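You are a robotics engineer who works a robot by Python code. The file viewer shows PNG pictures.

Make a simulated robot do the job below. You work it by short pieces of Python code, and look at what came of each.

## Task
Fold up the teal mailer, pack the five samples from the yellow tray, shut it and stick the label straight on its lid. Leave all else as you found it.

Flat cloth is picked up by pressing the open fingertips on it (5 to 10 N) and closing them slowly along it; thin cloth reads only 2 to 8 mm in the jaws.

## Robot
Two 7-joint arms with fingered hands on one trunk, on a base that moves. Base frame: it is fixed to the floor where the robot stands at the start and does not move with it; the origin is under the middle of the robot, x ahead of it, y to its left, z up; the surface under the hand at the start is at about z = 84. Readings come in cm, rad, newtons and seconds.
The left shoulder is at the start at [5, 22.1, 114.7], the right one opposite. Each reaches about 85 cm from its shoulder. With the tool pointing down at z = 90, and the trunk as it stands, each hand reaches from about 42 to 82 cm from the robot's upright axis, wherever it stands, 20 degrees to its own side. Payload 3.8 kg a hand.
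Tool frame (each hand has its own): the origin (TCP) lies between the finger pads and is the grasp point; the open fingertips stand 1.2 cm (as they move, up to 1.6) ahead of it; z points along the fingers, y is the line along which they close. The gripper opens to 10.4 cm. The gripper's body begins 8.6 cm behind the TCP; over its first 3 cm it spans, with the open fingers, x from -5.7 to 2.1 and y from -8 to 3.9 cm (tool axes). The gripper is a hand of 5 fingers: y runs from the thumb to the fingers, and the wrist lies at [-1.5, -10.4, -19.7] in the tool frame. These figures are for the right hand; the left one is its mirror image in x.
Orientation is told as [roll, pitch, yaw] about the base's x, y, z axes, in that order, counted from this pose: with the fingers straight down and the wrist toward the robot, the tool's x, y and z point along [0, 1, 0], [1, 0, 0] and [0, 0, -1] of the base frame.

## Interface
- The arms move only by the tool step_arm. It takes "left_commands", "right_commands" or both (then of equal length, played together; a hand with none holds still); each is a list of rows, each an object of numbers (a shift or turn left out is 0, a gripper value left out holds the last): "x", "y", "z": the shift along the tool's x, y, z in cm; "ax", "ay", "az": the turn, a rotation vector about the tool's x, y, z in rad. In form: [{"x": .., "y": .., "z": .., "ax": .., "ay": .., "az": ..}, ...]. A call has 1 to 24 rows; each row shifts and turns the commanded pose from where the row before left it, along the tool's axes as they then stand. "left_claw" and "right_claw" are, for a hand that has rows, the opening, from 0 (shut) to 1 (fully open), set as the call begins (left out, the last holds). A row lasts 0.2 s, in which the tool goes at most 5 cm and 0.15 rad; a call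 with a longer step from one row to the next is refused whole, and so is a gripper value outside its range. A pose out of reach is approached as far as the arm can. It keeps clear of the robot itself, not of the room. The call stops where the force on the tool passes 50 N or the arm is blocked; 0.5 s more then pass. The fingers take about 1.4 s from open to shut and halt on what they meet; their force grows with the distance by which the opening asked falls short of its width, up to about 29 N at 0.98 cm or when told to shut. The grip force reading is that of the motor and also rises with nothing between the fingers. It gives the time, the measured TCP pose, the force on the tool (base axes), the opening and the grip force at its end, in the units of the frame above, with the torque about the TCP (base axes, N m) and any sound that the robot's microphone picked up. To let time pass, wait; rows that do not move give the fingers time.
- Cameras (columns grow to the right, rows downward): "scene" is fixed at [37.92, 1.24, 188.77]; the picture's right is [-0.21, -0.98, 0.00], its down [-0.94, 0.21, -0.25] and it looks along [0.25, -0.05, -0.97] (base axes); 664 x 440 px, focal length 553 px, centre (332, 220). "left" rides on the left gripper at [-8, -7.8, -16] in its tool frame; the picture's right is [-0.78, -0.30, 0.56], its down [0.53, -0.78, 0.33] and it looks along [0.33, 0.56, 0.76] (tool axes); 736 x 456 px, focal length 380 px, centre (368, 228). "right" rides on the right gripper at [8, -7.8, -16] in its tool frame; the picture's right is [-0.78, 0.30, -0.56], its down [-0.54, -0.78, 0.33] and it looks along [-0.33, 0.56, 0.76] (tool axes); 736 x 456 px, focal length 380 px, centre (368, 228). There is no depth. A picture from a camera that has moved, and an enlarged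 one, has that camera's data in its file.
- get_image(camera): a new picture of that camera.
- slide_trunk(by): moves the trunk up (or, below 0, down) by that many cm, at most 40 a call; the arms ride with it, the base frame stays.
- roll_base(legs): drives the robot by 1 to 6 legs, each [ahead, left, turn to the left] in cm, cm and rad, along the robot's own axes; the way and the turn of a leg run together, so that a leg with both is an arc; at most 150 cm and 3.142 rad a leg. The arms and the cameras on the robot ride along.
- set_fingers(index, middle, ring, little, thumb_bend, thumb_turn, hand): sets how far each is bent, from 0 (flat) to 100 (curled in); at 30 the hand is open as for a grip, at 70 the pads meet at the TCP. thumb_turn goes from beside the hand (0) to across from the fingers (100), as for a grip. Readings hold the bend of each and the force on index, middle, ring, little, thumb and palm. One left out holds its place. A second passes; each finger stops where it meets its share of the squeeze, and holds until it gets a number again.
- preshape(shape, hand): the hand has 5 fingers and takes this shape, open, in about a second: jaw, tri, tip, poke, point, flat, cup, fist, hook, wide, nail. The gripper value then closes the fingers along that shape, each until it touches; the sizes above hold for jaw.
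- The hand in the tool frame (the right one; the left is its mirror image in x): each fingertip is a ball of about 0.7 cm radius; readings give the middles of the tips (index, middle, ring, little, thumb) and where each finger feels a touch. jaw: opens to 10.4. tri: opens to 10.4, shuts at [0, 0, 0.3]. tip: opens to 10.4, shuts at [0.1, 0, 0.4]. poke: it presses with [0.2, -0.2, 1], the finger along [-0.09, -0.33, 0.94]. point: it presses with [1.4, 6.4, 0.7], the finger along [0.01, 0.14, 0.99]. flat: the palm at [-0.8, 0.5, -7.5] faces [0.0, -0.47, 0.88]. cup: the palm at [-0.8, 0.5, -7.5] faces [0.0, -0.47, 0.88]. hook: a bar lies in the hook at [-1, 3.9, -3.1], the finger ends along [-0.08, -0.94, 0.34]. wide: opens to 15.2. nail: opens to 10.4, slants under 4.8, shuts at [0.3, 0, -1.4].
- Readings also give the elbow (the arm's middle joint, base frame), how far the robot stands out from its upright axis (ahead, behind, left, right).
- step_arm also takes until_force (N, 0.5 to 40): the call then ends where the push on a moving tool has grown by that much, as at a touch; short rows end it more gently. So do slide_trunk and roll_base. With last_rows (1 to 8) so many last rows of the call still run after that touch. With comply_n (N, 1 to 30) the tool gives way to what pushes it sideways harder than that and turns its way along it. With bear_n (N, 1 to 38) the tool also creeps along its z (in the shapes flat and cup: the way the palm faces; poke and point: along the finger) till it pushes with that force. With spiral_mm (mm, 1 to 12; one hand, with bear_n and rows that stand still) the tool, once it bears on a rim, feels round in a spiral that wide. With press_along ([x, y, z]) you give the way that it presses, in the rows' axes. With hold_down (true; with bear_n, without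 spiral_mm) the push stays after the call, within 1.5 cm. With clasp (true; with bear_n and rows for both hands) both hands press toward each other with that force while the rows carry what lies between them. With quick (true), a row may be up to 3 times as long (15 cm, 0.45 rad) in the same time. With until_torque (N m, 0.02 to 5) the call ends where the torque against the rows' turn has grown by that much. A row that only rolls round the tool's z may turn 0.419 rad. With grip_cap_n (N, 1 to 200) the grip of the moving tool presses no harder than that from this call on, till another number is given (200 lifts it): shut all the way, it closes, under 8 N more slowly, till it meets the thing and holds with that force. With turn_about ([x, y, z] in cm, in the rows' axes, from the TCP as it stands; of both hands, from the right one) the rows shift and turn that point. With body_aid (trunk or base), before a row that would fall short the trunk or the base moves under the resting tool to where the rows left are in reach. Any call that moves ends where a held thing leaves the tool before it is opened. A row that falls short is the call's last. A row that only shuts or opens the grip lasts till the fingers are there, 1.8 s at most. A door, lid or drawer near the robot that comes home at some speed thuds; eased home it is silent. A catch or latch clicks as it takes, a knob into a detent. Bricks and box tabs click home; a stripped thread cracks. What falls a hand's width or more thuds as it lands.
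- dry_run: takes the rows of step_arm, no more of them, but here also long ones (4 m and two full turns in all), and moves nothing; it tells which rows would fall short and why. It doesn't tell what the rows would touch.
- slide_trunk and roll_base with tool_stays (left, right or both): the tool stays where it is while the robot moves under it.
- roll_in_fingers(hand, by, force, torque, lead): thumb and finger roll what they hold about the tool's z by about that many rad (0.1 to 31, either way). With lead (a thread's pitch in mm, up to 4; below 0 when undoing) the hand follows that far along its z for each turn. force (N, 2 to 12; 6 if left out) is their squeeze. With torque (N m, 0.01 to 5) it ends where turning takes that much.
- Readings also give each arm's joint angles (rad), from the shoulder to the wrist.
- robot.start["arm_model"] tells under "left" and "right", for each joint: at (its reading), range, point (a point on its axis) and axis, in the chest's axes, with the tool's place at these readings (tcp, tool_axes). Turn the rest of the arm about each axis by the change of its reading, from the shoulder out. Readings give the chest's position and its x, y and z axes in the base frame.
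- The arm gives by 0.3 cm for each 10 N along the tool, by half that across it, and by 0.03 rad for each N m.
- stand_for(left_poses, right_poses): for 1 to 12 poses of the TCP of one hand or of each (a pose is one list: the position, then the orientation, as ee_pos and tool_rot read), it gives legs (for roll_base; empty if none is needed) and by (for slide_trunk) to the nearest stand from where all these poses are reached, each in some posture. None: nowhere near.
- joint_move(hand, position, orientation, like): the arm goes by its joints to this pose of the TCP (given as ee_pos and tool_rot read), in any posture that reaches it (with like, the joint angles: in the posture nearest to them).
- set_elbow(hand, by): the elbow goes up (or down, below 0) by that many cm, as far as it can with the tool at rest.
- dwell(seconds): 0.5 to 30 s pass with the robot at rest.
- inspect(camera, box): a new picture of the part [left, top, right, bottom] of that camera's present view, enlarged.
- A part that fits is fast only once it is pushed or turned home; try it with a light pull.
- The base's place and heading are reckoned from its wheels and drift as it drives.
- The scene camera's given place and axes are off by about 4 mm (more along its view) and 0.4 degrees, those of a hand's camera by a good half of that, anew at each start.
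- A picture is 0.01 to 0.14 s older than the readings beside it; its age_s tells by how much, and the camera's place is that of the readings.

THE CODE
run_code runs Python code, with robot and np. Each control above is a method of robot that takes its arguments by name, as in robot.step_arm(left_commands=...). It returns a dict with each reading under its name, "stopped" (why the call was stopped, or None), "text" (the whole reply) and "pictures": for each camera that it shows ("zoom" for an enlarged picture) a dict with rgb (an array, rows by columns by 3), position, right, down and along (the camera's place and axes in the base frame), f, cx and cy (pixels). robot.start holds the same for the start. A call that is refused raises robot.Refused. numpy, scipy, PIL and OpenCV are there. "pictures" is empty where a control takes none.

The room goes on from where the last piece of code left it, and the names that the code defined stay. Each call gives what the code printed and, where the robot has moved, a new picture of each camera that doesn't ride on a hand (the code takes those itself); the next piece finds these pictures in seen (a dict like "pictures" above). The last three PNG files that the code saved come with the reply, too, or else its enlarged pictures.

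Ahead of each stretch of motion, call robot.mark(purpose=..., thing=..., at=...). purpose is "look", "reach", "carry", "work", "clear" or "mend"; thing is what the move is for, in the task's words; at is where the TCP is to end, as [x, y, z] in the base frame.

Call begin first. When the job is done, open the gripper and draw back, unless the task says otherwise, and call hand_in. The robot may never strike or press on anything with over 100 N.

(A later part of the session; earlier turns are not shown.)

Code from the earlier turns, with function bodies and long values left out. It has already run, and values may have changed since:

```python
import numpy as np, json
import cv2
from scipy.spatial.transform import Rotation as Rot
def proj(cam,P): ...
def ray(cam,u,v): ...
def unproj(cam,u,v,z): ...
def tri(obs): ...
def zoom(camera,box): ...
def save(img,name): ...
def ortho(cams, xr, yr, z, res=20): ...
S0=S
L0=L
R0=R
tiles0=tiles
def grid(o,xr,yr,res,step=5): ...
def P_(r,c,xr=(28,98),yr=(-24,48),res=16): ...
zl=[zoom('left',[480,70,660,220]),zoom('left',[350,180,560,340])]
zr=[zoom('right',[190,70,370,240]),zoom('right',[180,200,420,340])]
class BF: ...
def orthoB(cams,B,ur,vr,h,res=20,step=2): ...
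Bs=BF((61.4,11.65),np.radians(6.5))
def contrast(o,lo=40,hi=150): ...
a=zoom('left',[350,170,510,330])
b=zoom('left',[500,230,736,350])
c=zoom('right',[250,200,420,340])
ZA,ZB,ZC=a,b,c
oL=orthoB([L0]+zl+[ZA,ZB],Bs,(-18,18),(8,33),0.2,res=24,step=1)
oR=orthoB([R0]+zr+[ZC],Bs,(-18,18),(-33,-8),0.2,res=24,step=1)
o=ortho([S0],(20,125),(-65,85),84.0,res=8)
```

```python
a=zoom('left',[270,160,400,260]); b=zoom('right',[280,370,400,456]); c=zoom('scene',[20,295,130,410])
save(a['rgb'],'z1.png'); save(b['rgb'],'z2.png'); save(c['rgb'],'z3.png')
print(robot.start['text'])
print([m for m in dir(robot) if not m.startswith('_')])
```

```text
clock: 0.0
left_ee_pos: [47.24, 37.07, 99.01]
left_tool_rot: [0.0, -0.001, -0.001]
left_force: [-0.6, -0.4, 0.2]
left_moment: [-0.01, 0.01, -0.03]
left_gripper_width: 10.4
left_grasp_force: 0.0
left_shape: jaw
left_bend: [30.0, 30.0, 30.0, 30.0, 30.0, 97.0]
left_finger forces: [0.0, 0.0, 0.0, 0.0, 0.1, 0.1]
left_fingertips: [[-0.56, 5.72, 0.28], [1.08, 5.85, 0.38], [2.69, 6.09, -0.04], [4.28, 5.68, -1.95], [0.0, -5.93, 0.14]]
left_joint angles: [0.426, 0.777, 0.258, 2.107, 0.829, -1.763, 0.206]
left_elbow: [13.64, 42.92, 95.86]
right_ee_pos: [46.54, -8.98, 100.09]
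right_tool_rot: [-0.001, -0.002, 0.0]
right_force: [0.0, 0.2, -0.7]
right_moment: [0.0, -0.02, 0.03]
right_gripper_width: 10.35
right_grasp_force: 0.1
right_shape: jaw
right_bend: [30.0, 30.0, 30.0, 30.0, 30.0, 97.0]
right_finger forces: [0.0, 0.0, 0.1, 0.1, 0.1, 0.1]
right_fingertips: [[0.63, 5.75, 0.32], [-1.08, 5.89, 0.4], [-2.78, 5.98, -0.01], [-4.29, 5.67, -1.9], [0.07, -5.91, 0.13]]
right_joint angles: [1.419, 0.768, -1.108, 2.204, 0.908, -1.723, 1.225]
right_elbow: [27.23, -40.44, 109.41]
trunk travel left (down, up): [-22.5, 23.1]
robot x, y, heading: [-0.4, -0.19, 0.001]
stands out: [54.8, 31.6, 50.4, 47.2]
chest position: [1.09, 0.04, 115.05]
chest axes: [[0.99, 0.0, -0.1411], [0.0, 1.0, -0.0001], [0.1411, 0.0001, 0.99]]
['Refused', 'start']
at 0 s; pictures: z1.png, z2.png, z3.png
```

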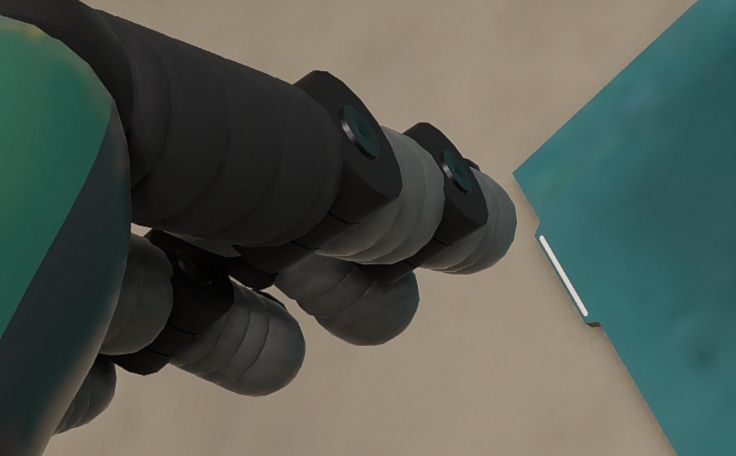

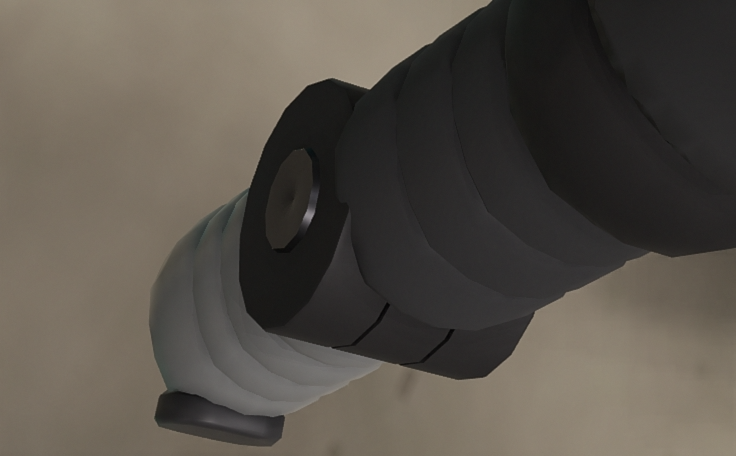

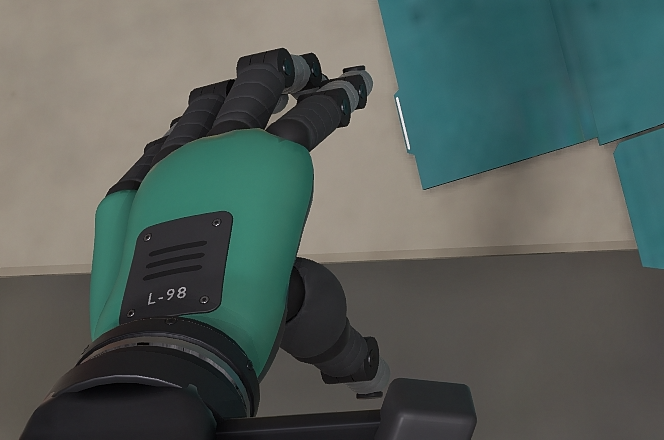

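```python
R0m=np.array([[0,1,0],[1,0,0],[0,0,-1]],float).T
def rpy2R(rpy): return Rot.from_euler('xyz',rpy).as_matrix()@R0m
def R2rpy(R): return Rot.from_matrix(R@R0m.T).as_euler('xyz')
ST={'r':robot.start}
def upd(r):
    if 'left_ee_pos' in r or 'right_ee_pos' in r:
        d=dict(ST['r']); d.update(r); ST['r']=d
    return r
def pose(h):
    r=ST['r']; return np.array(r[h+'_ee_pos'],float),rpy2R(r[h+'_tool_rot'])
def toTool(h,P): p,R=pose(h); return (np.asarray(P)-p)@R
def hitplane(cam,u,v,h,axis,val):
    p,R=pose(h); o=(cam['position']-p)@R; d=ray(cam,u,v)@R; t=(val-o[axis])/d[axis]; return o+t*d
a=zoom('left',[270,160,400,260])
print('PIP',hitplane(a,360,131,'left',0,-1.6),'DIP',hitplane(a,456,171,'left',0,-1.4),'tip',hitplane(a,478,228,'left',0,-0.56))
b=zoom('right',[280,370,400,456])
print('thIP',hitplane(b,291,200,'right',0,0.9),'tip',hitplane(b,222,325,'right',0,0.0),'nail',hitplane(b,158,410,'right',0,0.3),hitplane(b,280,430,'right',0,0.3))
print('thMCP',hitplane(R0,408,372,'right',0,0.0),'thbase',hitplane(R0,490,310,'right',0,1.0),'MCP',hitplane(R0,470,195,'right',0,1.0))
# arm model
AM=robot.start['arm_model']
def chest(r=None):
    r=r or ST['r']; return np.array(r['chest position'],float),np.array(r['chest axes'],float).T
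def fk(h,q,ch=None):
    m=AM[h]; pts=np.array(m['point'],float); ax=np.array(m['axis'],float); ax/=np.linalg.norm(ax,axis=1)[:,None]
    Rr=np.eye(3); t=np.zeros(3); P=[];A=[]
    for i in range(7):
        p=Rr@pts[i]+t; a_=Rr@ax[i]; P.append(p);A.append(a_)
        Q=Rot.from_rotvec(a_*(q[i]-m['at'][i])).as_matrix(); Rr=Q@Rr; t=Q@(t-p)+p
    tcp=Rr@np.array(m['tcp'])+t; T=Rr@np.array(m['tool_axes']).T
    c,C=ch or chest()
    return C@tcp+c,C@T,np.array(P)@C.T+c,np.array(A)@C.T
for h in ['left','right']:
    p,R,P,A=fk(h,ST['r'][h+'_joint angles']); print(p,R.round(3),P.round(1)); print(toTool(h,P[5]),toTool(h,P[6]))
r=robot.dry_run(left_commands=[{'x':-5,'y':3,'z':5,'az':0.3}]); print(r)
```

```text
PIP [-1.6         4.33431547 -3.66469438] DIP [-1.4         5.20616186 -1.23679874] tip [-0.56        5.83207424  0.65539832]
thIP [ 0.9        -5.69426173 -1.99540987] tip [ 0.         -6.37789036  0.1898115 ] nail [ 0.3        -7.07436274  0.1323511 ] [ 0.3        -7.00459835 -1.80088564]
thMCP [ 0.         -4.09817095 -5.20700113] thbase [ 1.         -3.02306591 -9.3745587 ] MCP [ 1.          2.06999551 -7.67910693]
[47.1431859  37.1218847  99.00146716] [[ 0.     1.     0.   ]
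 [ 1.    -0.     0.001]
 [ 0.001  0.    -1.   ]] [[  5.   15.2 114.5]
 [  5.   22.1 114.5]
 [  6.8  28.3 108.5]
 [ 13.5  43.2  95.8]
 [ 22.2  43.1 102.4]
 [ 36.7  38.6 118.7]
 [ 40.   38.6 114.3]]
[  1.52022148 -10.52515078 -19.73103878] [  1.52811165  -7.2146351  -15.3372815 ]
[46.39895153 -8.97745078 99.97292615] [[-0.  1. -0.]
 [ 1.  0.  0.]
 [ 0. -0. -1.]] [[  5.  -15.2 114.5]
 [  5.  -22.1 114.5]
 [ 11.1 -28.2 112.7]
 [ 27.3 -40.5 109.2]
 [ 32.  -31.2 112.5]
 [ 36.  -10.5 119.7]
 [ 39.3 -10.5 115.3]]
[ -1.52997524 -10.53921819 -19.63307461] [ -1.51910323  -7.23471085 -15.23480306]
{'stopped': None, 'text': 'every row is in reach\nleft fingertips at the last pose, as now bent (base frame): [[55.5, 29.8, 93.9], [56.1, 31.4, 93.8], [56.7, 33.0, 94.2], [56.9, 34.5, 96.1], [44.5, 33.8, 94.0]]', 'every row is in reach': '', 'left fingertips at the last pose, as now bent (base frame)': [[55.5, 29.8, 93.9], [56.1, 31.4, 93.8], [56.7, 33.0, 94.2], [56.9, 34.5, 96.1], [44.5, 33.8, 94.0]], 'pictures': {}}
at 0 s; pictures: scene, 046_zoom.png, 047_zoom.png
```

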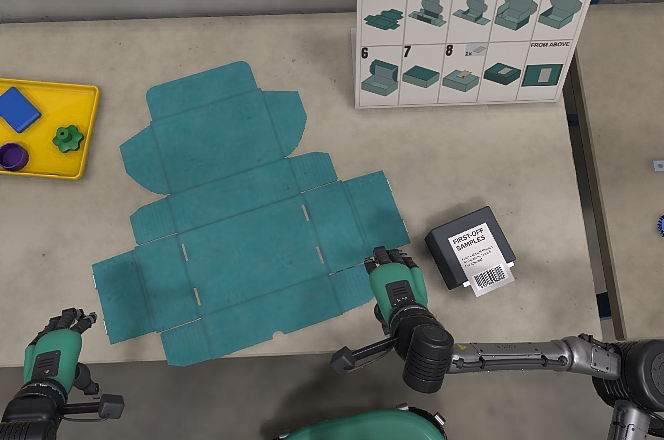

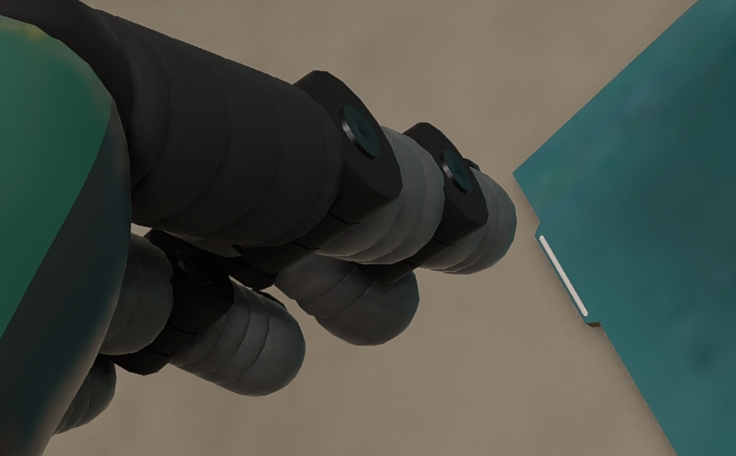

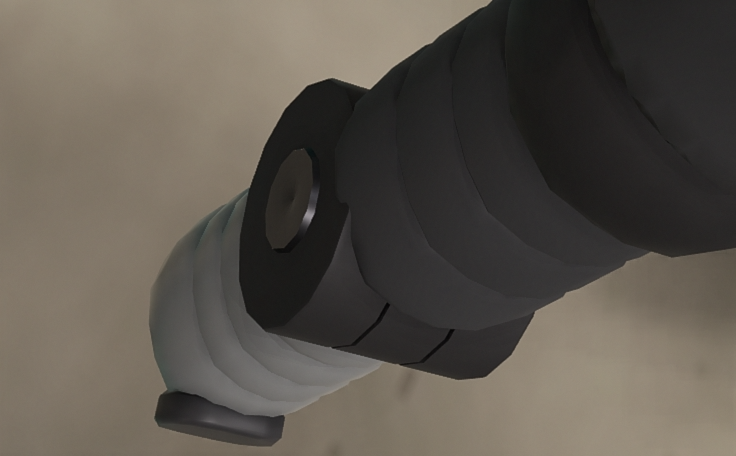

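```python
from scipy.optimize import least_squares
B=BF((61.4-0.40*np.cos(np.radians(6.5))+0.57*np.sin(np.radians(6.5)),11.65-0.40*np.sin(np.radians(6.5))-0.57*np.cos(np.radians(6.5))),np.radians(6.5))
print(B.c)
SC_OFF=np.array([-0.37,-0.77,0.0])
def fixs(c):
    c=dict(c); c['position']=np.array(c['position'])+SC_OFF; return c
def ori(yaw=0,up=0,roll=0,Bx=None):
    Bx=Bx or B
    return Rot.from_euler('xyz',[np.radians(roll),-np.radians(up),Bx.ang+np.radians(yaw)]).as_matrix()@R0m
def ik(h,p,R,q0,ch=None,w=0.02):
    rg=np.array(AM[h]['range']); q0=np.clip(np.array(q0,float),rg[:,0]+0.031,rg[:,1]-0.031)
    def f(q):
        a,T,_,_=fk(h,q,ch); return np.r_[a-p,20*Rot.from_matrix(T@R.T).as_rotvec(),w*(q-q0)]
    s=least_squares(f,q0,bounds=(rg[:,0]+0.03,rg[:,1]-0.03),max_nfev=60)
    return s.x,np.linalg.norm(s.fun[:6])
def rows_to(p0,R0_,poses):
    rows=[]
    for p,R in poses:
        d=R0_.T@(p-p0); a=Rot.from_matrix(R0_.T@R).as_rotvec()
        rows.append(dict(x=float(d[0]),y=float(d[1]),z=float(d[2]),ax=float(a[0]),ay=float(a[1]),az=float(a[2]))); p0,R0_=p,R
    return rows
def dry(h,poses):
    p0,R0_=pose(h); r=robot.dry_run(**{h+'_commands':rows_to(p0,R0_,poses)}); return r['text'].split('\n'+h+' fingertips')[0]
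TIPF={'left':np.array([1.0,10.6,-1.9]),'right':np.array([-1.0,10.6,-1.9])}
for yaw in [0,-20,-40,-60]:
    for up in [0,-15]:
        R=ori(yaw,up); p=B.w([-17.5,8,-1])-R@TIPF['left']
        q,e=ik('left',p,R,ST['r']['left_joint angles']); print(yaw,up,p.round(1),round(e,2),q.round(2),fk('left',q)[2][3].round(0),dry('left',[(p,R)])[:200])
for up in [0,15,30]:
    R=ori(-10,up); p=B.w([-18,8,-1]); q,e=ik('left',p,R,ST['r']['left_joint angles']); print('thumb',up,round(e,2),q.round(2),dry('left',[(p,R)])[:200])
for yaw in [45,60,80]:
    R=ori(yaw,0); p=B.w([2,-3,1.2]); q,e=ik('right',p,R,ST['r']['right_joint angles']); print('pin',yaw,round(e,2),q.round(2),fk('right',q)[2][3].round(0),dry('right',[(p,R)])[:200])
```

```text
[61.06709709 11.03838276 84.        ]
0 0 [32.4 14.8 81.1] 2.67 [ 0.29  0.83 -0.82  2.48  0.09 -1.68  1.17] [10. 42. 94.] left hand would fall short: row 1 (row 1: joint 4 at its end (1 is at the shoulder); short by 15.8 cm and 0.052 rad; the last pose is in reach with the trunk moved by 5.0 cm; with body_aid the robot l
0 -15 [32.2 14.8 83.9] 0.9 [ 0.44  0.85 -0.68  2.48  0.57 -1.82  1.15] [13. 43. 95.] left hand would fall short: row 1 (row 1: joint 4 at its end (1 is at the shoulder); short by 6.7 cm and 0.052 rad; the last pose is in reach with the trunk moved by 5.0 cm; with body_aid the robot lo
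-20 0 [32.2 18.5 81.1] 3.21 [ 0.11  1.27 -0.53  2.48  0.54 -1.06  0.89] [  7.  50. 104.] left hand would fall short: row 1 (row 1: joint 4 at its end (1 is at the shoulder); short by 12.2 cm and 0.087 rad; the last pose is in reach with the trunk moved by 5.0 cm; with body_aid the robot l
-20 -15 [32.1 18.5 83.9] 1.15 [ 0.21  0.98 -0.37  2.48  0.76 -1.6   0.68] [ 9. 46. 97.] left hand would fall short: row 1 (row 1: joint 4 at its end (1 is at the shoulder); short by 3.7 cm and 0.035 rad; the last pose is in reach with the trunk moved by 5.0 cm; with body_aid the robot lo
-40 0 [33.4 22.  81.1] 0.23 [-0.43  0.75  0.19  2.48  0.83 -1.17 -0.11] [-4. 42. 95.] every row is in reach
-40 -15 [33.3 22.1 83.9] 0.0 [-0.04  0.75  0.    2.45  0.83 -1.65  0.04] [ 4. 42. 93.] every row is in reach
-60 0 [35.7 24.9 81.1] 0.0 [-0.2   0.57  0.27  2.28  1.09 -1.45 -0.68] [-0. 39. 91.] every row is in reach
-60 -15 [35.6 25.  83.9] 0.0 [ 0.05  0.77  0.05  2.29  1.04 -1.66 -0.39] [ 6. 43. 93.] every row is in reach
thumb 0 0.0 [ 0.14  0.56 -0.32  2.35  0.25 -1.52  0.55] every row is in reach
thumb 15 0.0 [-0.1   0.63 -0.3   2.44 -0.   -1.18  0.65] every row is in reach
thumb 30 0.0 [-0.4   0.34 -0.18  2.44 -0.26 -0.73  0.48] every row is in reach
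pin 45 0.0 [ 1.32  0.08 -1.15  0.94  1.12 -0.99 -0.16] [ 33. -22. 104.] every row is in reach
pin 60 0.0 [ 1.33 -0.   -1.05  0.75  1.29 -1.07 -0.61] [ 33. -19. 105.] every row is in reach
pin 80 0.62 [ 1.53 -0.22 -1.43  0.19  1.98 -1.16 -1.27] [ 33. -13. 110.] right hand would fall short: row 1 (row 1: the arm is stretched; short by 0.6 cm and 0.035 rad; the last pose is in reach with the trunk moved by -15.0 cm; with body_aid the robot looks for a place fr
at 0 s; pictures: scene
```

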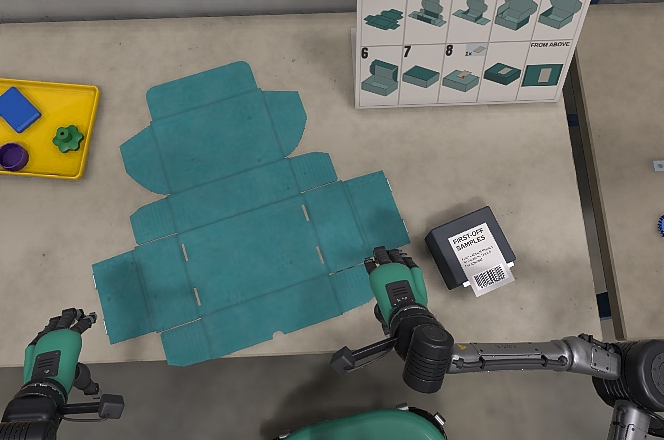

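```python
from scipy.spatial.transform import Slerp
def dense(p0,R0_,wps,blend=3.0):
    P=[np.array(p0,float)]+[np.array(w[0],float) for w in wps]; Rs=[R0_]+[w[1] for w in wps]
    n=len(P)-1; sl=Slerp(np.arange(n+1),Rot.from_matrix(np.array(Rs))); P=np.array(P)
    lin=lambda t: np.stack([np.interp(t,np.arange(n+1),P[:,k]) for k in range(3)],-1)
    T=np.linspace(0,n,60*n+1); X=lin(T); Ls=np.linalg.norm(np.diff(P,axis=0),axis=1)
    for i in range(1,n):
        if blend<=0 or min(Ls[i-1],Ls[i])<1e-3: continue
        a=min(0.5,blend/Ls[i-1]); b=min(0.5,blend/Ls[i]); A_=lin(i-a); B_=lin(i+b)
        m=(T>i-a)&(T<i+b); s=np.where(T[m]<i,0.5*(T[m]-(i-a))/a,0.5+0.5*(T[m]-i)/b)[:,None]
        X[m]=(1-s)**2*A_+2*s*(1-s)*P[i]+s**2*B_
    return T,X,sl
def plan(p0,R0_,wps,v=3.5,w=0.12,n=None,blend=3.0,ease=True):
    T,X,sl=dense(p0,R0_,wps,blend); Q=sl(T)
    ds=np.maximum(np.linalg.norm(np.diff(X,axis=0),axis=1)/v,(Q[:-1].inv()*Q[1:]).magnitude()/w)+1e-9
    s=np.r_[0,np.cumsum(ds)]
    need=max(1,int(np.ceil(s[-1]+(1.0 if ease and s[-1]>2 else 0))))
    n=max(n or 0,need) if n!=-1 else need
    wts=np.ones(n)
    if ease and n>3: wts[0]=wts[-1]=0.5
    ss=np.cumsum(wts)/wts.sum()*s[-1]; tt=np.clip(np.interp(ss,s,T),0,T[-1])
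    return [(np.array([np.interp(t,T,X[:,k]) for k in range(3)]),sl(t).as_matrix()) for t in tt]
def stat(hs=('left','right')):
    r=ST['r']
    for h in hs:
        p,R=pose(h); print(h[0].upper(),'tcp',p.round(2),'box',B.b(p).round(2),'rpy',np.degrees(r[h+'_tool_rot']).round(1),'F',r[h+'_force'],'w',r[h+'_gripper_width'],'ff',r[h+'_finger forces'],'q',np.round(r[h+'_joint angles'],2).tolist())
def tips(h,box=True):
    p,R=pose(h); W=np.array(ST['r'][h+'_fingertips'])@R.T+p
    return (B.b(W) if box else W)
KNOWN=('clock','left_','right_','trunk travel','robot x','stands out','chest ','at ')
def extra(r):
    for l in r['text'].split('\n'):
        if l and (not l.startswith(KNOWN) or 'touch' in l or 'mean' in l): print('  >',l[:400])
def send(PL,claw={},**kw):
    n=len(next(iter(PL.values()))); rows={h:rows_to(*pose(h),PL[h]) for h in PL}
    k=int(np.ceil(n/24)); m=int(np.ceil(n/k))
    for i in range(0,n,m):
        a={h+'_commands':rows[h][i:i+m] for h in PL}
        if i==0: a.update({h+'_claw':c for h,c in claw.items()})
        r=upd(robot.step_arm(**a,**kw)); extra(r)
        if r['stopped']: print('STOPPED',r['stopped']); break
    for h in PL:
        p,R=pose(h); print(h,'n',n,'err',(p-PL[h][-1][0]).round(2),round(Rot.from_matrix(R.T@PL[h][-1][1]).magnitude(),3))
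    return r
def mk(left=None,right=None,v=3.5,w=0.12,n=None,blend=3.0,ease=True):
    W={h:x for h,x in (('left',left),('right',right)) if x is not None}
    N=max([len(plan(*pose(h),W[h],v,w,None,blend,ease)) for h in W]+[n or 0])
    return {h:plan(*pose(h),W[h],v,w,N,blend,ease) for h in W}
def chk(PL):
    n=len(next(iter(PL.values()))); idx=np.unique(np.linspace(0,n-1,min(n,24)).round().astype(int))
    r=robot.dry_run(**{h+'_commands':rows_to(*pose(h),[PL[h][i] for i in idx]) for h in PL})
    t='\n'.join(l for l in r['text'].split('\n') if 'fingertips at' not in l); ok='every row is in reach' in t and 'short' not in t
    if not ok: print('DRY:',t[:700])
    return ok
def go(left=None,right=None,v=3.5,w=0.12,n=None,blend=3.0,ease=True,claw={},force=False,**kw):
    PL=mk(left,right,v,w,n,blend,ease)
    if not chk(PL) and not force: raise RuntimeError('not reachable')
    return send(PL,claw,**kw)
def mark(purpose,thing,at): robot.mark(purpose=purpose,thing=thing,at=[float(x) for x in at])
def pic(c,name=None):
    k=robot.get_image(camera=c)['pictures'][c]
    if c=='scene': k=fixs(k)
    if name: save(k['rgb'],name)
    return k
def zs(box,name=None):
    k=fixs(zoom('scene',box))
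    if name: save(k['rgb'],name)
    return k
Rpin=ori(52,1.2); ppin=B.w([2,-4,1.3])
mark('reach','teal mailer',ppin)
r=upd(robot.preshape(shape='flat',hand='left')); print(r['left_fingertips'],r['left_bend'])
TF=np.array(r['left_fingertips'])
RL=ori(-52,-8); pL=np.array([37,23,89])-RL@TF[1]
print(pL,(TF@RL.T+pL).round(1))
PL=mk(left=[(pL,RL)],right=[(ppin+[0,0,5],Rpin),(ppin+[0,0,1.2],Rpin)])
print(chk(PL),len(PL['left']))
```

```text
[[-1.21, 9.45, -2.15], [1.15, 10.52, -1.8], [3.17, 9.52, -2.11], [5.22, 7.21, -3.23], [-4.88, 5.21, -4.49]] [1.0, 1.0, 3.0, 4.0, 33.0, 16.0]
[28.70236967 29.80300405 88.6816185 ] [[34.6 22.1 89.5]
 [37.  23.  89. ]
 [37.8 25.1 89.4]
 [37.7 28.  90.9]
 [29.3 22.3 92.4]]
DRY: left hand would fall short: row 11 (row 11: joint 4 at its end (1 is at the shoulder); short by 1.1 cm and 0.035 rad; the last pose is in reach with the trunk moved by 5.0 cm; with body_aid the robot looks for a place from which the rows are in reach)
False 11
at 1 s; pictures: scene
```

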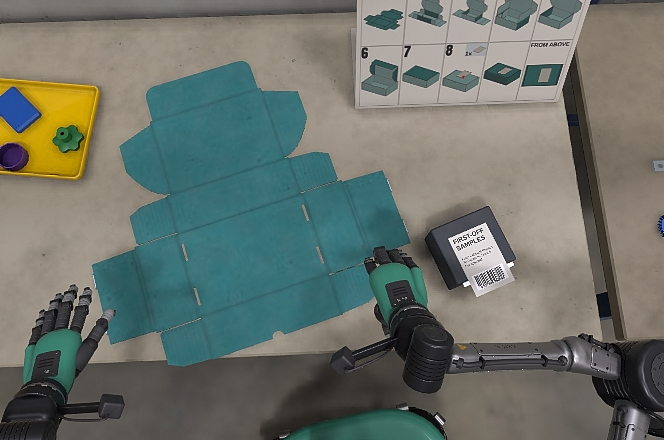

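```python
B2=BF((57.0,11.0),0.0)
for yaw in [-48,-55,-62]:
  for up in [-8,-15]:
    for roll in [0]:
        R=ori(yaw,up,roll,B2); out=[]
        for tp in ([39.0,19,89],[38.3,18,81.4],[40.9,16,81.4],[41.5,16,86]):
            p=np.array(tp)-R@TF[1]; q,e=ik('left',p,R,ST['r']['left_joint angles']); out.append((round(e,2),round(q[3],2),round(q[5],2),dry('left',[(p,R)])[:9]))
        print(yaw,up,out); print('   ',((TF-TF[1])@R.T).round(1).tolist())
```

```text
-48 -8 [(np.float64(0.63), np.float64(2.48), np.float64(-1.66), 'every row'), (np.float64(0.0), np.float64(2.46), np.float64(-1.5), 'every row'), (np.float64(0.0), np.float64(2.41), np.float64(-1.46), 'every row'), (np.float64(0.0), np.float64(2.45), np.float64(-1.61), 'every row')]
    [[-2.4, -0.8, 0.5], [0.0, 0.0, 0.0], [0.9, 2.1, 0.4], [1.0, 5.0, 1.9], [-7.7, -0.4, 3.4]]
-48 -15 [(np.float64(0.26), np.float64(2.48), np.float64(-1.79), 'every row'), (np.float64(0.0), np.float64(2.46), np.float64(-1.61), 'every row'), (np.float64(0.0), np.float64(2.4), np.float64(-1.59), 'every row'), (np.float64(0.0), np.float64(2.42), np.float64(-1.73), 'every row')]
    [[-2.4, -0.9, 0.6], [0.0, 0.0, 0.0], [0.9, 2.0, 0.6], [1.1, 4.8, 2.2], [-7.4, -0.7, 4.0]]
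-55 -8 [(np.float64(0.0), np.float64(2.44), np.float64(-1.8), 'every row'), (np.float64(0.0), np.float64(2.39), np.float64(-1.54), 'every row'), (np.float64(0.0), np.float64(2.34), np.float64(-1.5), 'every row'), (np.float64(0.0), np.float64(2.37), np.float64(-1.64), 'every row')]
    [[-2.5, -0.5, 0.5], [0.0, 0.0, 0.0], [1.1, 1.9, 0.4], [1.6, 4.9, 1.9], [-7.7, 0.5, 3.4]]
-55 -15 [(np.float64(0.0), np.float64(2.43), np.float64(-1.88), 'every row'), (np.float64(0.0), np.float64(2.4), np.float64(-1.66), 'every row'), (np.float64(0.0), np.float64(2.34), np.float64(-1.62), 'every row'), (np.float64(0.0), np.float64(2.36), np.float64(-1.74), 'every row')]
    [[-2.5, -0.6, 0.6], [0.0, 0.0, 0.0], [1.1, 1.9, 0.6], [1.7, 4.7, 2.2], [-7.5, 0.2, 4.0]]
-62 -8 [(np.float64(0.0), np.float64(2.36), np.float64(-1.83), 'every row'), (np.float64(0.0), np.float64(2.32), np.float64(-1.59), 'every row'), (np.float64(0.0), np.float64(2.26), np.float64(-1.55), 'every row'), (np.float64(0.0), np.float64(2.3), np.float64(-1.68), 'every row')]
    [[-2.6, -0.2, 0.5], [0.0, 0.0, 0.0], [1.3, 1.8, 0.4], [2.1, 4.6, 1.9], [-7.6, 1.5, 3.4]]
-62 -15 [(np.float64(0.0), np.float64(2.36), np.float64(-1.89), 'every row'), (np.float64(0.0), np.float64(2.34), np.float64(-1.7), 'every row'), (np.float64(0.0), np.float64(2.27), np.float64(-1.63), 'every row'), (np.float64(0.0), np.float64(2.3), np.float64(-1.76), 'every row')]
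    [[-2.5, -0.3, 0.6], [0.0, 0.0, 0.0], [1.4, 1.7, 0.6], [2.3, 4.4, 2.2], [-7.4, 1.1, 4.0]]
at 1 s; pictures: scene
```

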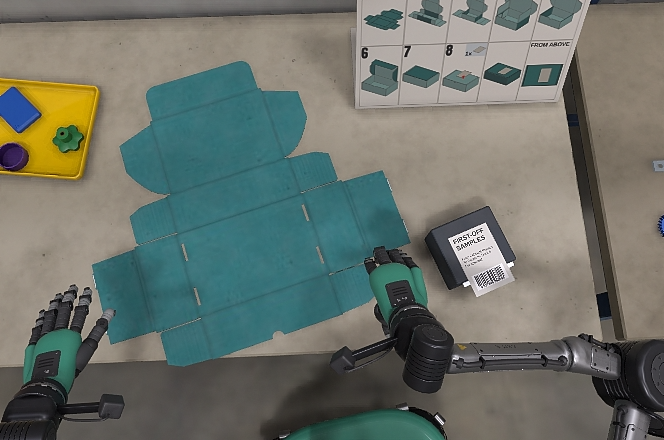

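```python
RL=ori(-54,-8,0,B2)
tl=lambda tp,R: np.array(tp,float)-R@TF[1]
go(left=[(tl([39,24,90],RL),RL),(tl([37.6,18.5,82.0],RL),RL)],right=[(ppin+[0,0,6],Rpin),(ppin+[0,0,1.0],Rpin)],blend=4)
stat()
r=go(right=[(ppin+[0,0,-0.8],Rpin)],v=0.2,ease=False,until_force=5)
stat(['right']); print(tips('right').round(2))
pic('left','l.png'); pic('right','r.png')
```

```text
> left joints allow a turn about the tool's z of: [3.316, -0.175]
  > right joints allow a turn about the tool's z of: [1.745, -0.349]
left n 12 err [-0.19  0.11  0.23] 0.003
right n 12 err [-0.15  0.03 -0.08] 0.004
L tcp [30.21 26.56 81.91] box [-28.9   18.91  -2.09] rpy [ -0.2   8.  -54. ] F [0.1, -0.9, -0.2] w 0.0 ff [0.1, 0.0, 0.0, 0.0, 0.1, 0.0] q [-0.36, 0.6, 0.36, 2.43, 1.06, -1.54, -0.63]
R tcp [63.36  7.32 86.22] box [ 1.86 -3.95  2.22] rpy [ 0.2 -1.2 58.6] F [-0.6, 0.3, 0.5] w 10.38 ff [0.0, 0.0, 0.0, 0.1, 0.0, 0.0] q [1.35, 0.11, -1.17, 0.93, 1.28, -0.99, -0.35]
  > right_touch: [-, [-0.97, 6.2, 1.15], -, -, [0.0, -6.01, 0.92]]
  > right joints allow a turn about the tool's z of: [1.745, -0.349]
  > stopped in row 9 (right hand): the force on the tool changed by as much as was asked; the commanded pose now lies on the row's line, as far along as the tool got
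STOPPED stopped in row 9 (right hand): the force on the tool changed by as much as was asked; the commanded pose now lies on the row's line, as far along as the tool got
right n 9 err [ 0.   -0.14  0.83] 0.005
R tcp [63.51  7.15 85.33] box [ 1.99 -4.14  1.33] rpy [ 0.3 -1.3 58.5] F [0.6, -0.5, 1.3] w 10.39 ff [0.0, 1.2, 0.0, 0.0, 0.5, 0.0] q [1.33, 0.11, -1.16, 0.91, 1.28, -0.98, -0.37]
[[ 5.03  0.78  1.14]
 [ 6.47 -0.16  1.05]
 [ 7.86 -1.14  1.46]
 [ 8.84 -2.35  3.33]
 [-1.67 -8.84  0.97]]
at 6 s; pictures: scene, l.png, r.png
```

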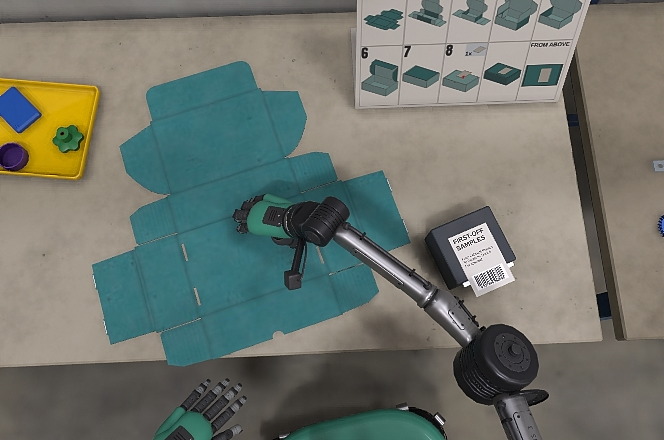

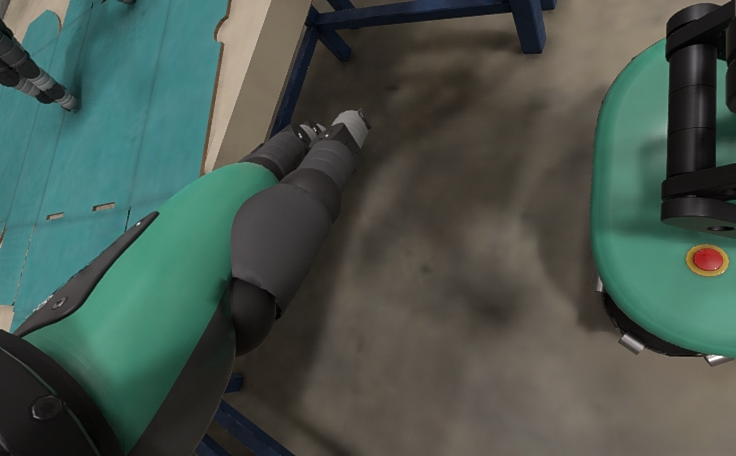

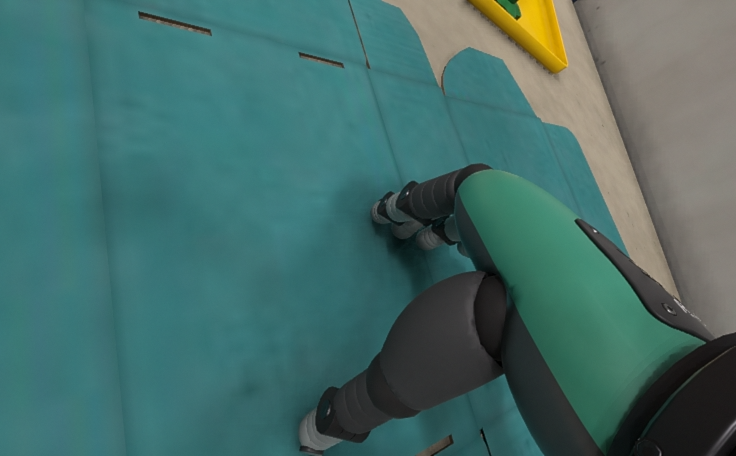

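```python
p,R=pose('right'); pt=B2.w(B.b(p)); Rt=B2.R@B.R.T@R
mark('work','teal mailer',pt)
PL={'right':[(p,R)]*4+plan(p,R,[(pt,Rt)],v=0.6,w=0.02)}
r=send(PL,bear_n=7,hold_down=True)
stat(['right']); print(tips('right').round(2))
def scene_ortho(Bx,ur=(-20,44),vr=(-33,33),h=0.25,res=14,name='o.png',step=2):
    C=Bx.w([[u,v,h] for u in ur for v in vr]); s=pic('scene'); uv=proj(s,C)
    u0,v0=np.maximum(uv.min(0),0); u1,v1=np.minimum(uv.max(0),[664,440]); T=[s]
    for b in np.arange(v0,v1,100):
        for a in np.arange(u0,u1,155):
            a_=min(a,664-166); b_=min(b,440-110); T.append(zs([a_,b_,a_+166,b_+110]))
    o=orthoB(T,Bx,ur,vr,h,res,step); save(o,name); return T
T=scene_ortho(B2,res=16); pic('left','l.png')
```

```text
> right_touch: [-, [-0.8, 6.32, 1.12], -, -, [0.16, -6.0, 0.81]]
  > right joints allow a turn about the tool's z of: [1.92, -0.873]
right n 13 err [ 0.08  0.11 -0.16] 0.014
R tcp [59.07  6.97 85.17] box [-2.44 -3.82  1.17] rpy [-0.4 -1.7 52. ] F [4.2, -0.6, 8.7] w 9.72 ff [0.1, 4.8, 0.0, 0.0, 3.8, 0.0] q [1.27, 0.26, -1.21, 1.29, 1.08, -0.98, 0.02]
[[ 1.15  0.73  1.02]
 [ 2.48 -0.24  1.07]
 [ 3.73 -1.51  1.38]
 [ 4.54 -2.82  3.27]
 [-6.76 -7.8   0.87]]
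at 12 s; pictures: scene, o.png, l.png
```

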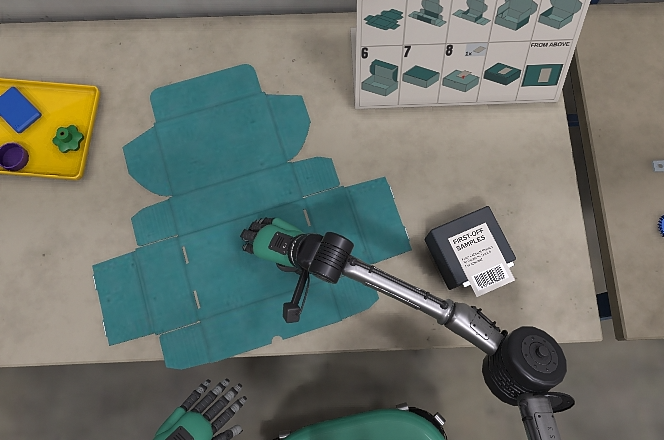

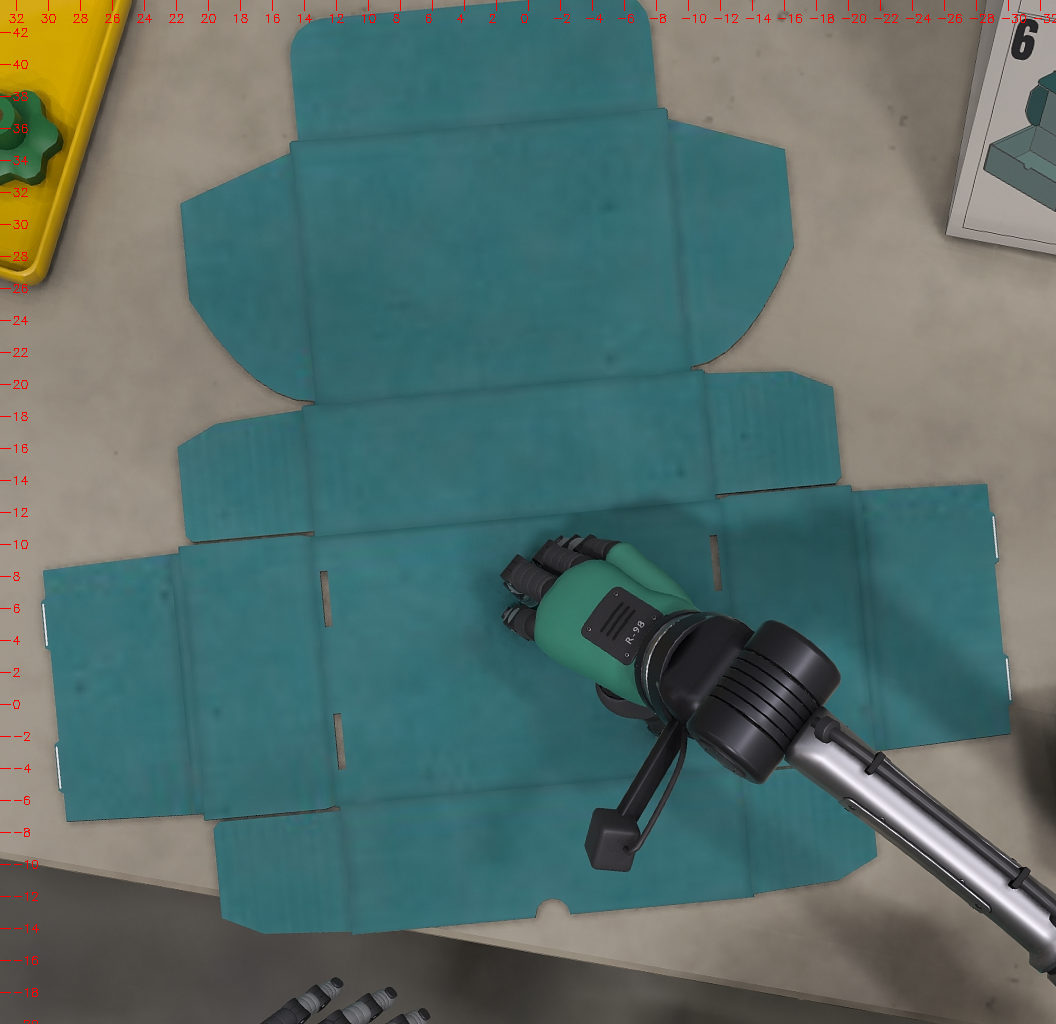

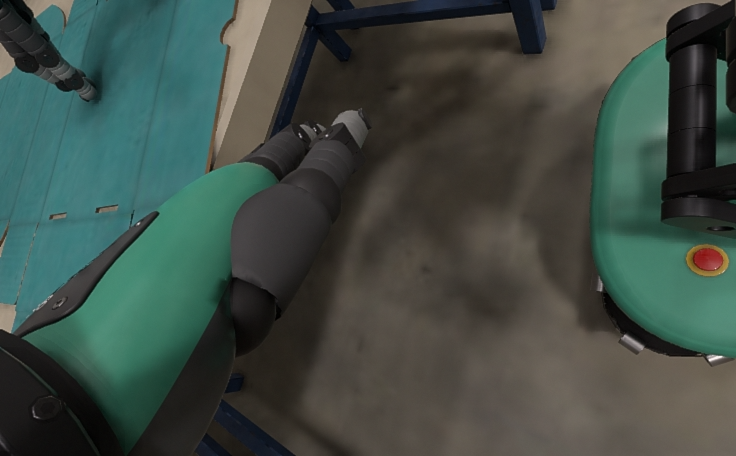

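```python
mark('reach','teal mailer',[35,34,82])
r=upd(robot.set_fingers(hand='left',index=0,middle=95,ring=95,little=95)); extra(r)
print(r['left_fingertips'],r['left_bend'],r['left_finger forces'])
stat()
B=BF((57+3.0,11+0.35),np.radians(5.1))
T=scene_ortho(B,ur=(-22,12),vr=(-15,32),res=24,step=1); k=pic('left','l.png')
```

```text
> left_mean force: [-0.14, -0.14, -0.12]
  > right_mean force: [0.53, -0.1, 6.82]
  > right_touch: [-, [-0.93, 6.12, 1.23], -, -, [0.26, -6.25, 0.8]]
[[-1.18, 9.62, -2.49], [1.17, 4.68, 0.98], [3.15, 4.13, 0.44], [5.75, 3.51, -1.24], [-4.12, 5.62, -4.66]] [0.0, 37.0, 43.0, 48.0, 34.0, 14.0] [0.0, 0.0, 0.1, 0.0, 0.0, 0.1]
L tcp [30.16 26.52 81.96] box [-28.96  18.88  -2.04] rpy [ -0.1   7.9 -54. ] F [0.3, 0.0, 0.1] w 3.88 ff [0.0, 0.0, 0.1, 0.0, 0.0, 0.1] q [-0.36, 0.6, 0.36, 2.43, 1.07, -1.54, -0.63]
R tcp [59.1   7.01 85.26] box [-2.41 -3.78  1.26] rpy [-0.2 -1.4 51.9] F [0.3, 0.9, 6.6] w 9.28 ff [0.0, 4.2, 0.0, 0.0, 2.9, 0.0] q [1.27, 0.26, -1.21, 1.29, 1.08, -0.99, 0.02]
at 15 s; pictures: scene, o.png, l.png
```

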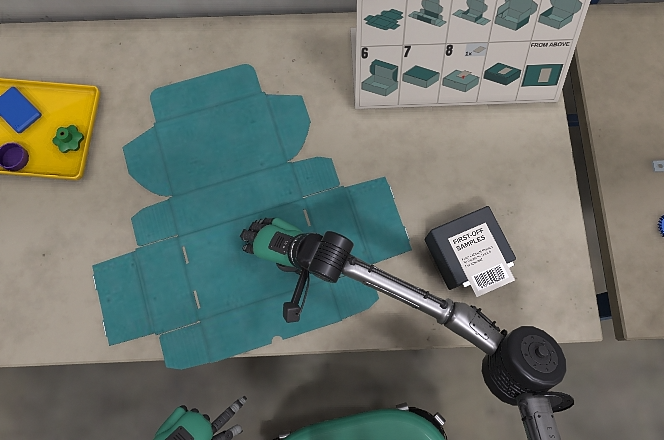

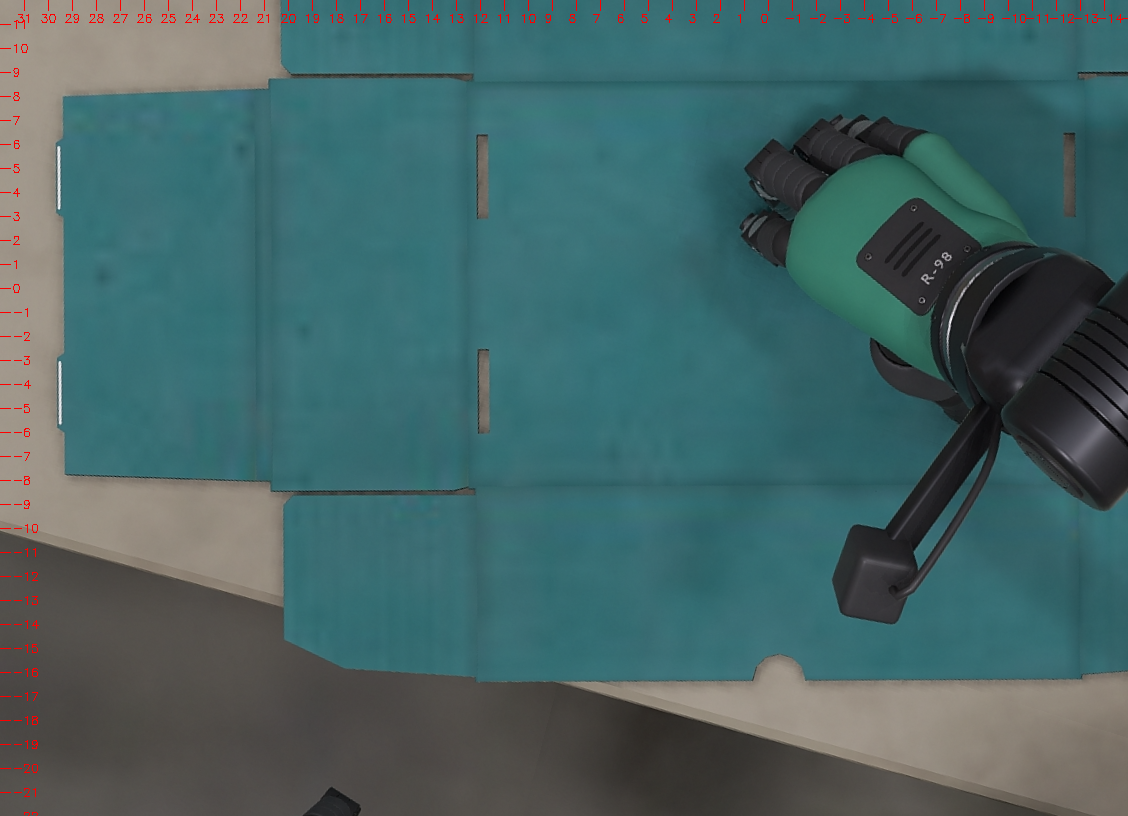

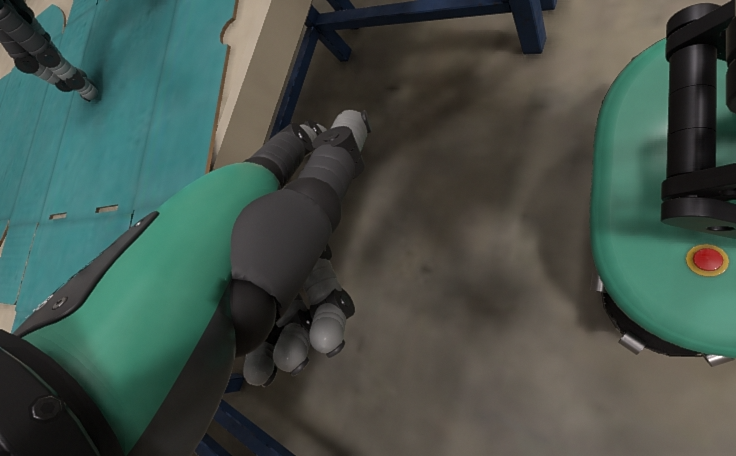

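```python
B=BF(B.w([0.2,-0.33,0])[:2],np.radians(5.2)); print(B.c)
r=robot.get_image(camera='left'); print(list(r.keys())); upd(r)
print(ST['r']['left_fingertips'],ST['r']['left_bend'],ST['r']['left_finger forces'])
print(robot.dry_run(left_commands=[{'x':0}])['text'])
# table edge from the left camera
k=r['pictures']['left']; z=zoom('left',[170,0,330,190]); save(z['rgb'],'z1.png'); ZT=z
```

```text
[60.22854333 11.03908531 84.        ]
['stopped', 'text', 'taken', 'pictures']
[[-1.18, 9.62, -2.49], [1.17, 4.68, 0.98], [3.15, 4.13, 0.44], [5.75, 3.51, -1.24], [-4.12, 5.62, -4.66]] [0.0, 37.0, 43.0, 48.0, 34.0, 14.0] [0.0, 0.0, 0.1, 0.0, 0.0, 0.1]
every row is in reach
left fingertips at the last pose, as now bent (base frame): [[35.1, 17.8, 83.1], [30.7, 27.4, 86.9], [31.8, 28.4, 87.5], [33.2, 29.4, 88.0], [30.7, 19.1, 85.8]]
at 17 s; pictures: scene, z1.png
```

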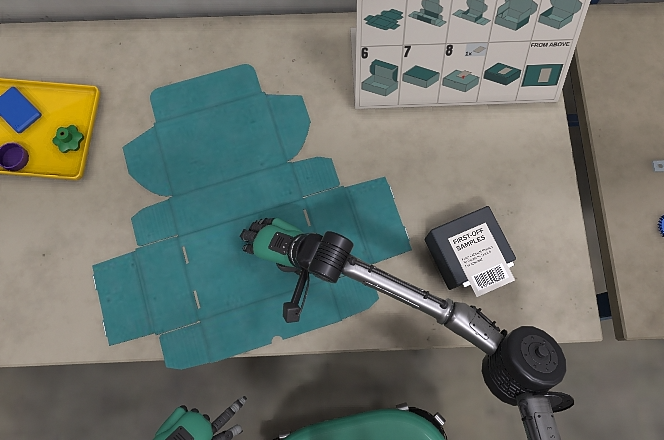

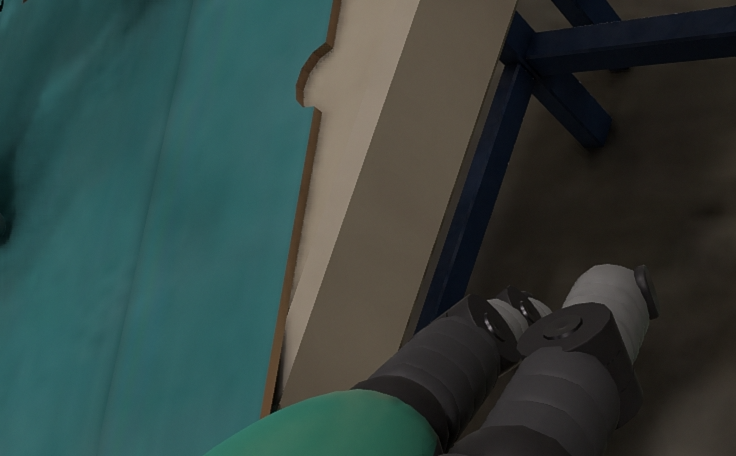

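```python
for uv in [(420,0),(350,200),(286,385)]: print('table',B.b(unproj(ZT,*uv,84.05)).round(2))
for uv in [(332,0),(313,110),(262,410)]: print('card top',B.b(unproj(ZT,*uv,84.3)).round(2))
for uv in [(340,0),(321,112),(271,410)]: print('card bot',B.b(unproj(ZT,*uv,84.05)).round(2))
def tipsnow(h):
    r=robot.dry_run(**{h+'_commands':[{'x':0}]}); return np.array(r[h+' fingertips at the last pose, as now bent (base frame)'])
print(toTool('left',tipsnow('left')).round(2))
z=zoom('left',[220,230,380,400]); save(z['rgb'],'z1.png')
z=zs([130,365,280,440],'z2.png')
```

```text
table [-19.85  -1.46   0.05]
table [-18.26   4.52   0.05]
table [-16.86   9.87   0.05]
card top [-16.12  -2.79   0.3 ]
card top [-16.18   1.11   0.3 ]
card top [-16.37  10.64   0.3 ]
card bot [-16.14  -3.     0.05]
card bot [-16.21   1.01   0.05]
card bot [-16.4   10.55   0.05]
[[-1.14  9.71 -2.5 ]
 [ 0.95 -1.07 -4.84]
 [ 2.43 -1.31 -5.41]
 [ 4.15 -1.37 -5.91]
 [-3.93  5.73 -4.67]]
at 20 s; pictures: scene, z1.png, z2.png
```

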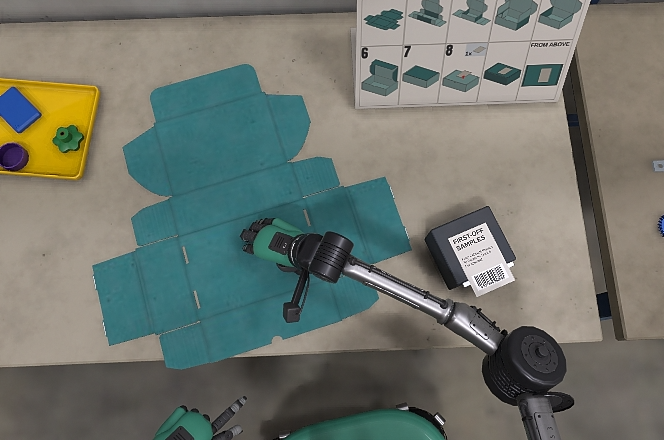

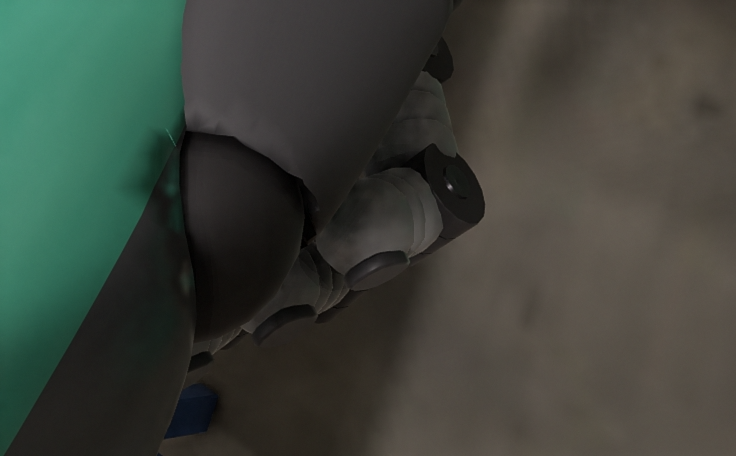

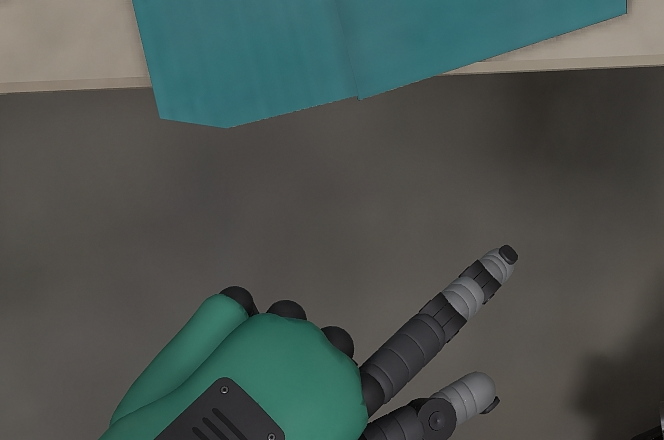

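```python
ZS=z
def plane(c,a,b):
    n=np.cross(ray(c,*a),ray(c,*b)); n/=np.linalg.norm(n); return n,n@c['position']
pl={'low':plane(ZT,(420,0),(286,385)),'scene':plane(ZS,(0,84),(664,58)),'L0':plane(ZB,(0,374),(238,306))}
for a,b in [('low','scene'),('low','L0')]:
    for y in [15,25]:
        A=np.array([pl[a][0],pl[b][0],[0,1,0]]); P=np.linalg.solve(A,[pl[a][1],pl[b][1],y]); print(a,b,P.round(2),B.b(P).round(2))
n1=zs([255,320,305,355],'z1.png'); n2=zoom('left',[200,5,250,60]); save(n2['rgb'],'z2.png')
n3=zoom('left',[185,120,245,185]); save(n3['rgb'],'z3.png')
```

```text
low scene [42.57 15.   83.57] [-17.23   5.55  -0.43]
low scene [44.37 25.   83.5 ] [-14.53  15.34  -0.5 ]
low L0 [42.73 15.   83.47] [-17.07   5.53  -0.53]
low L0 [44.45 25.   83.45] [-14.45  15.33  -0.55]
at 22 s; pictures: z1.png, z2.png, z3.png
```

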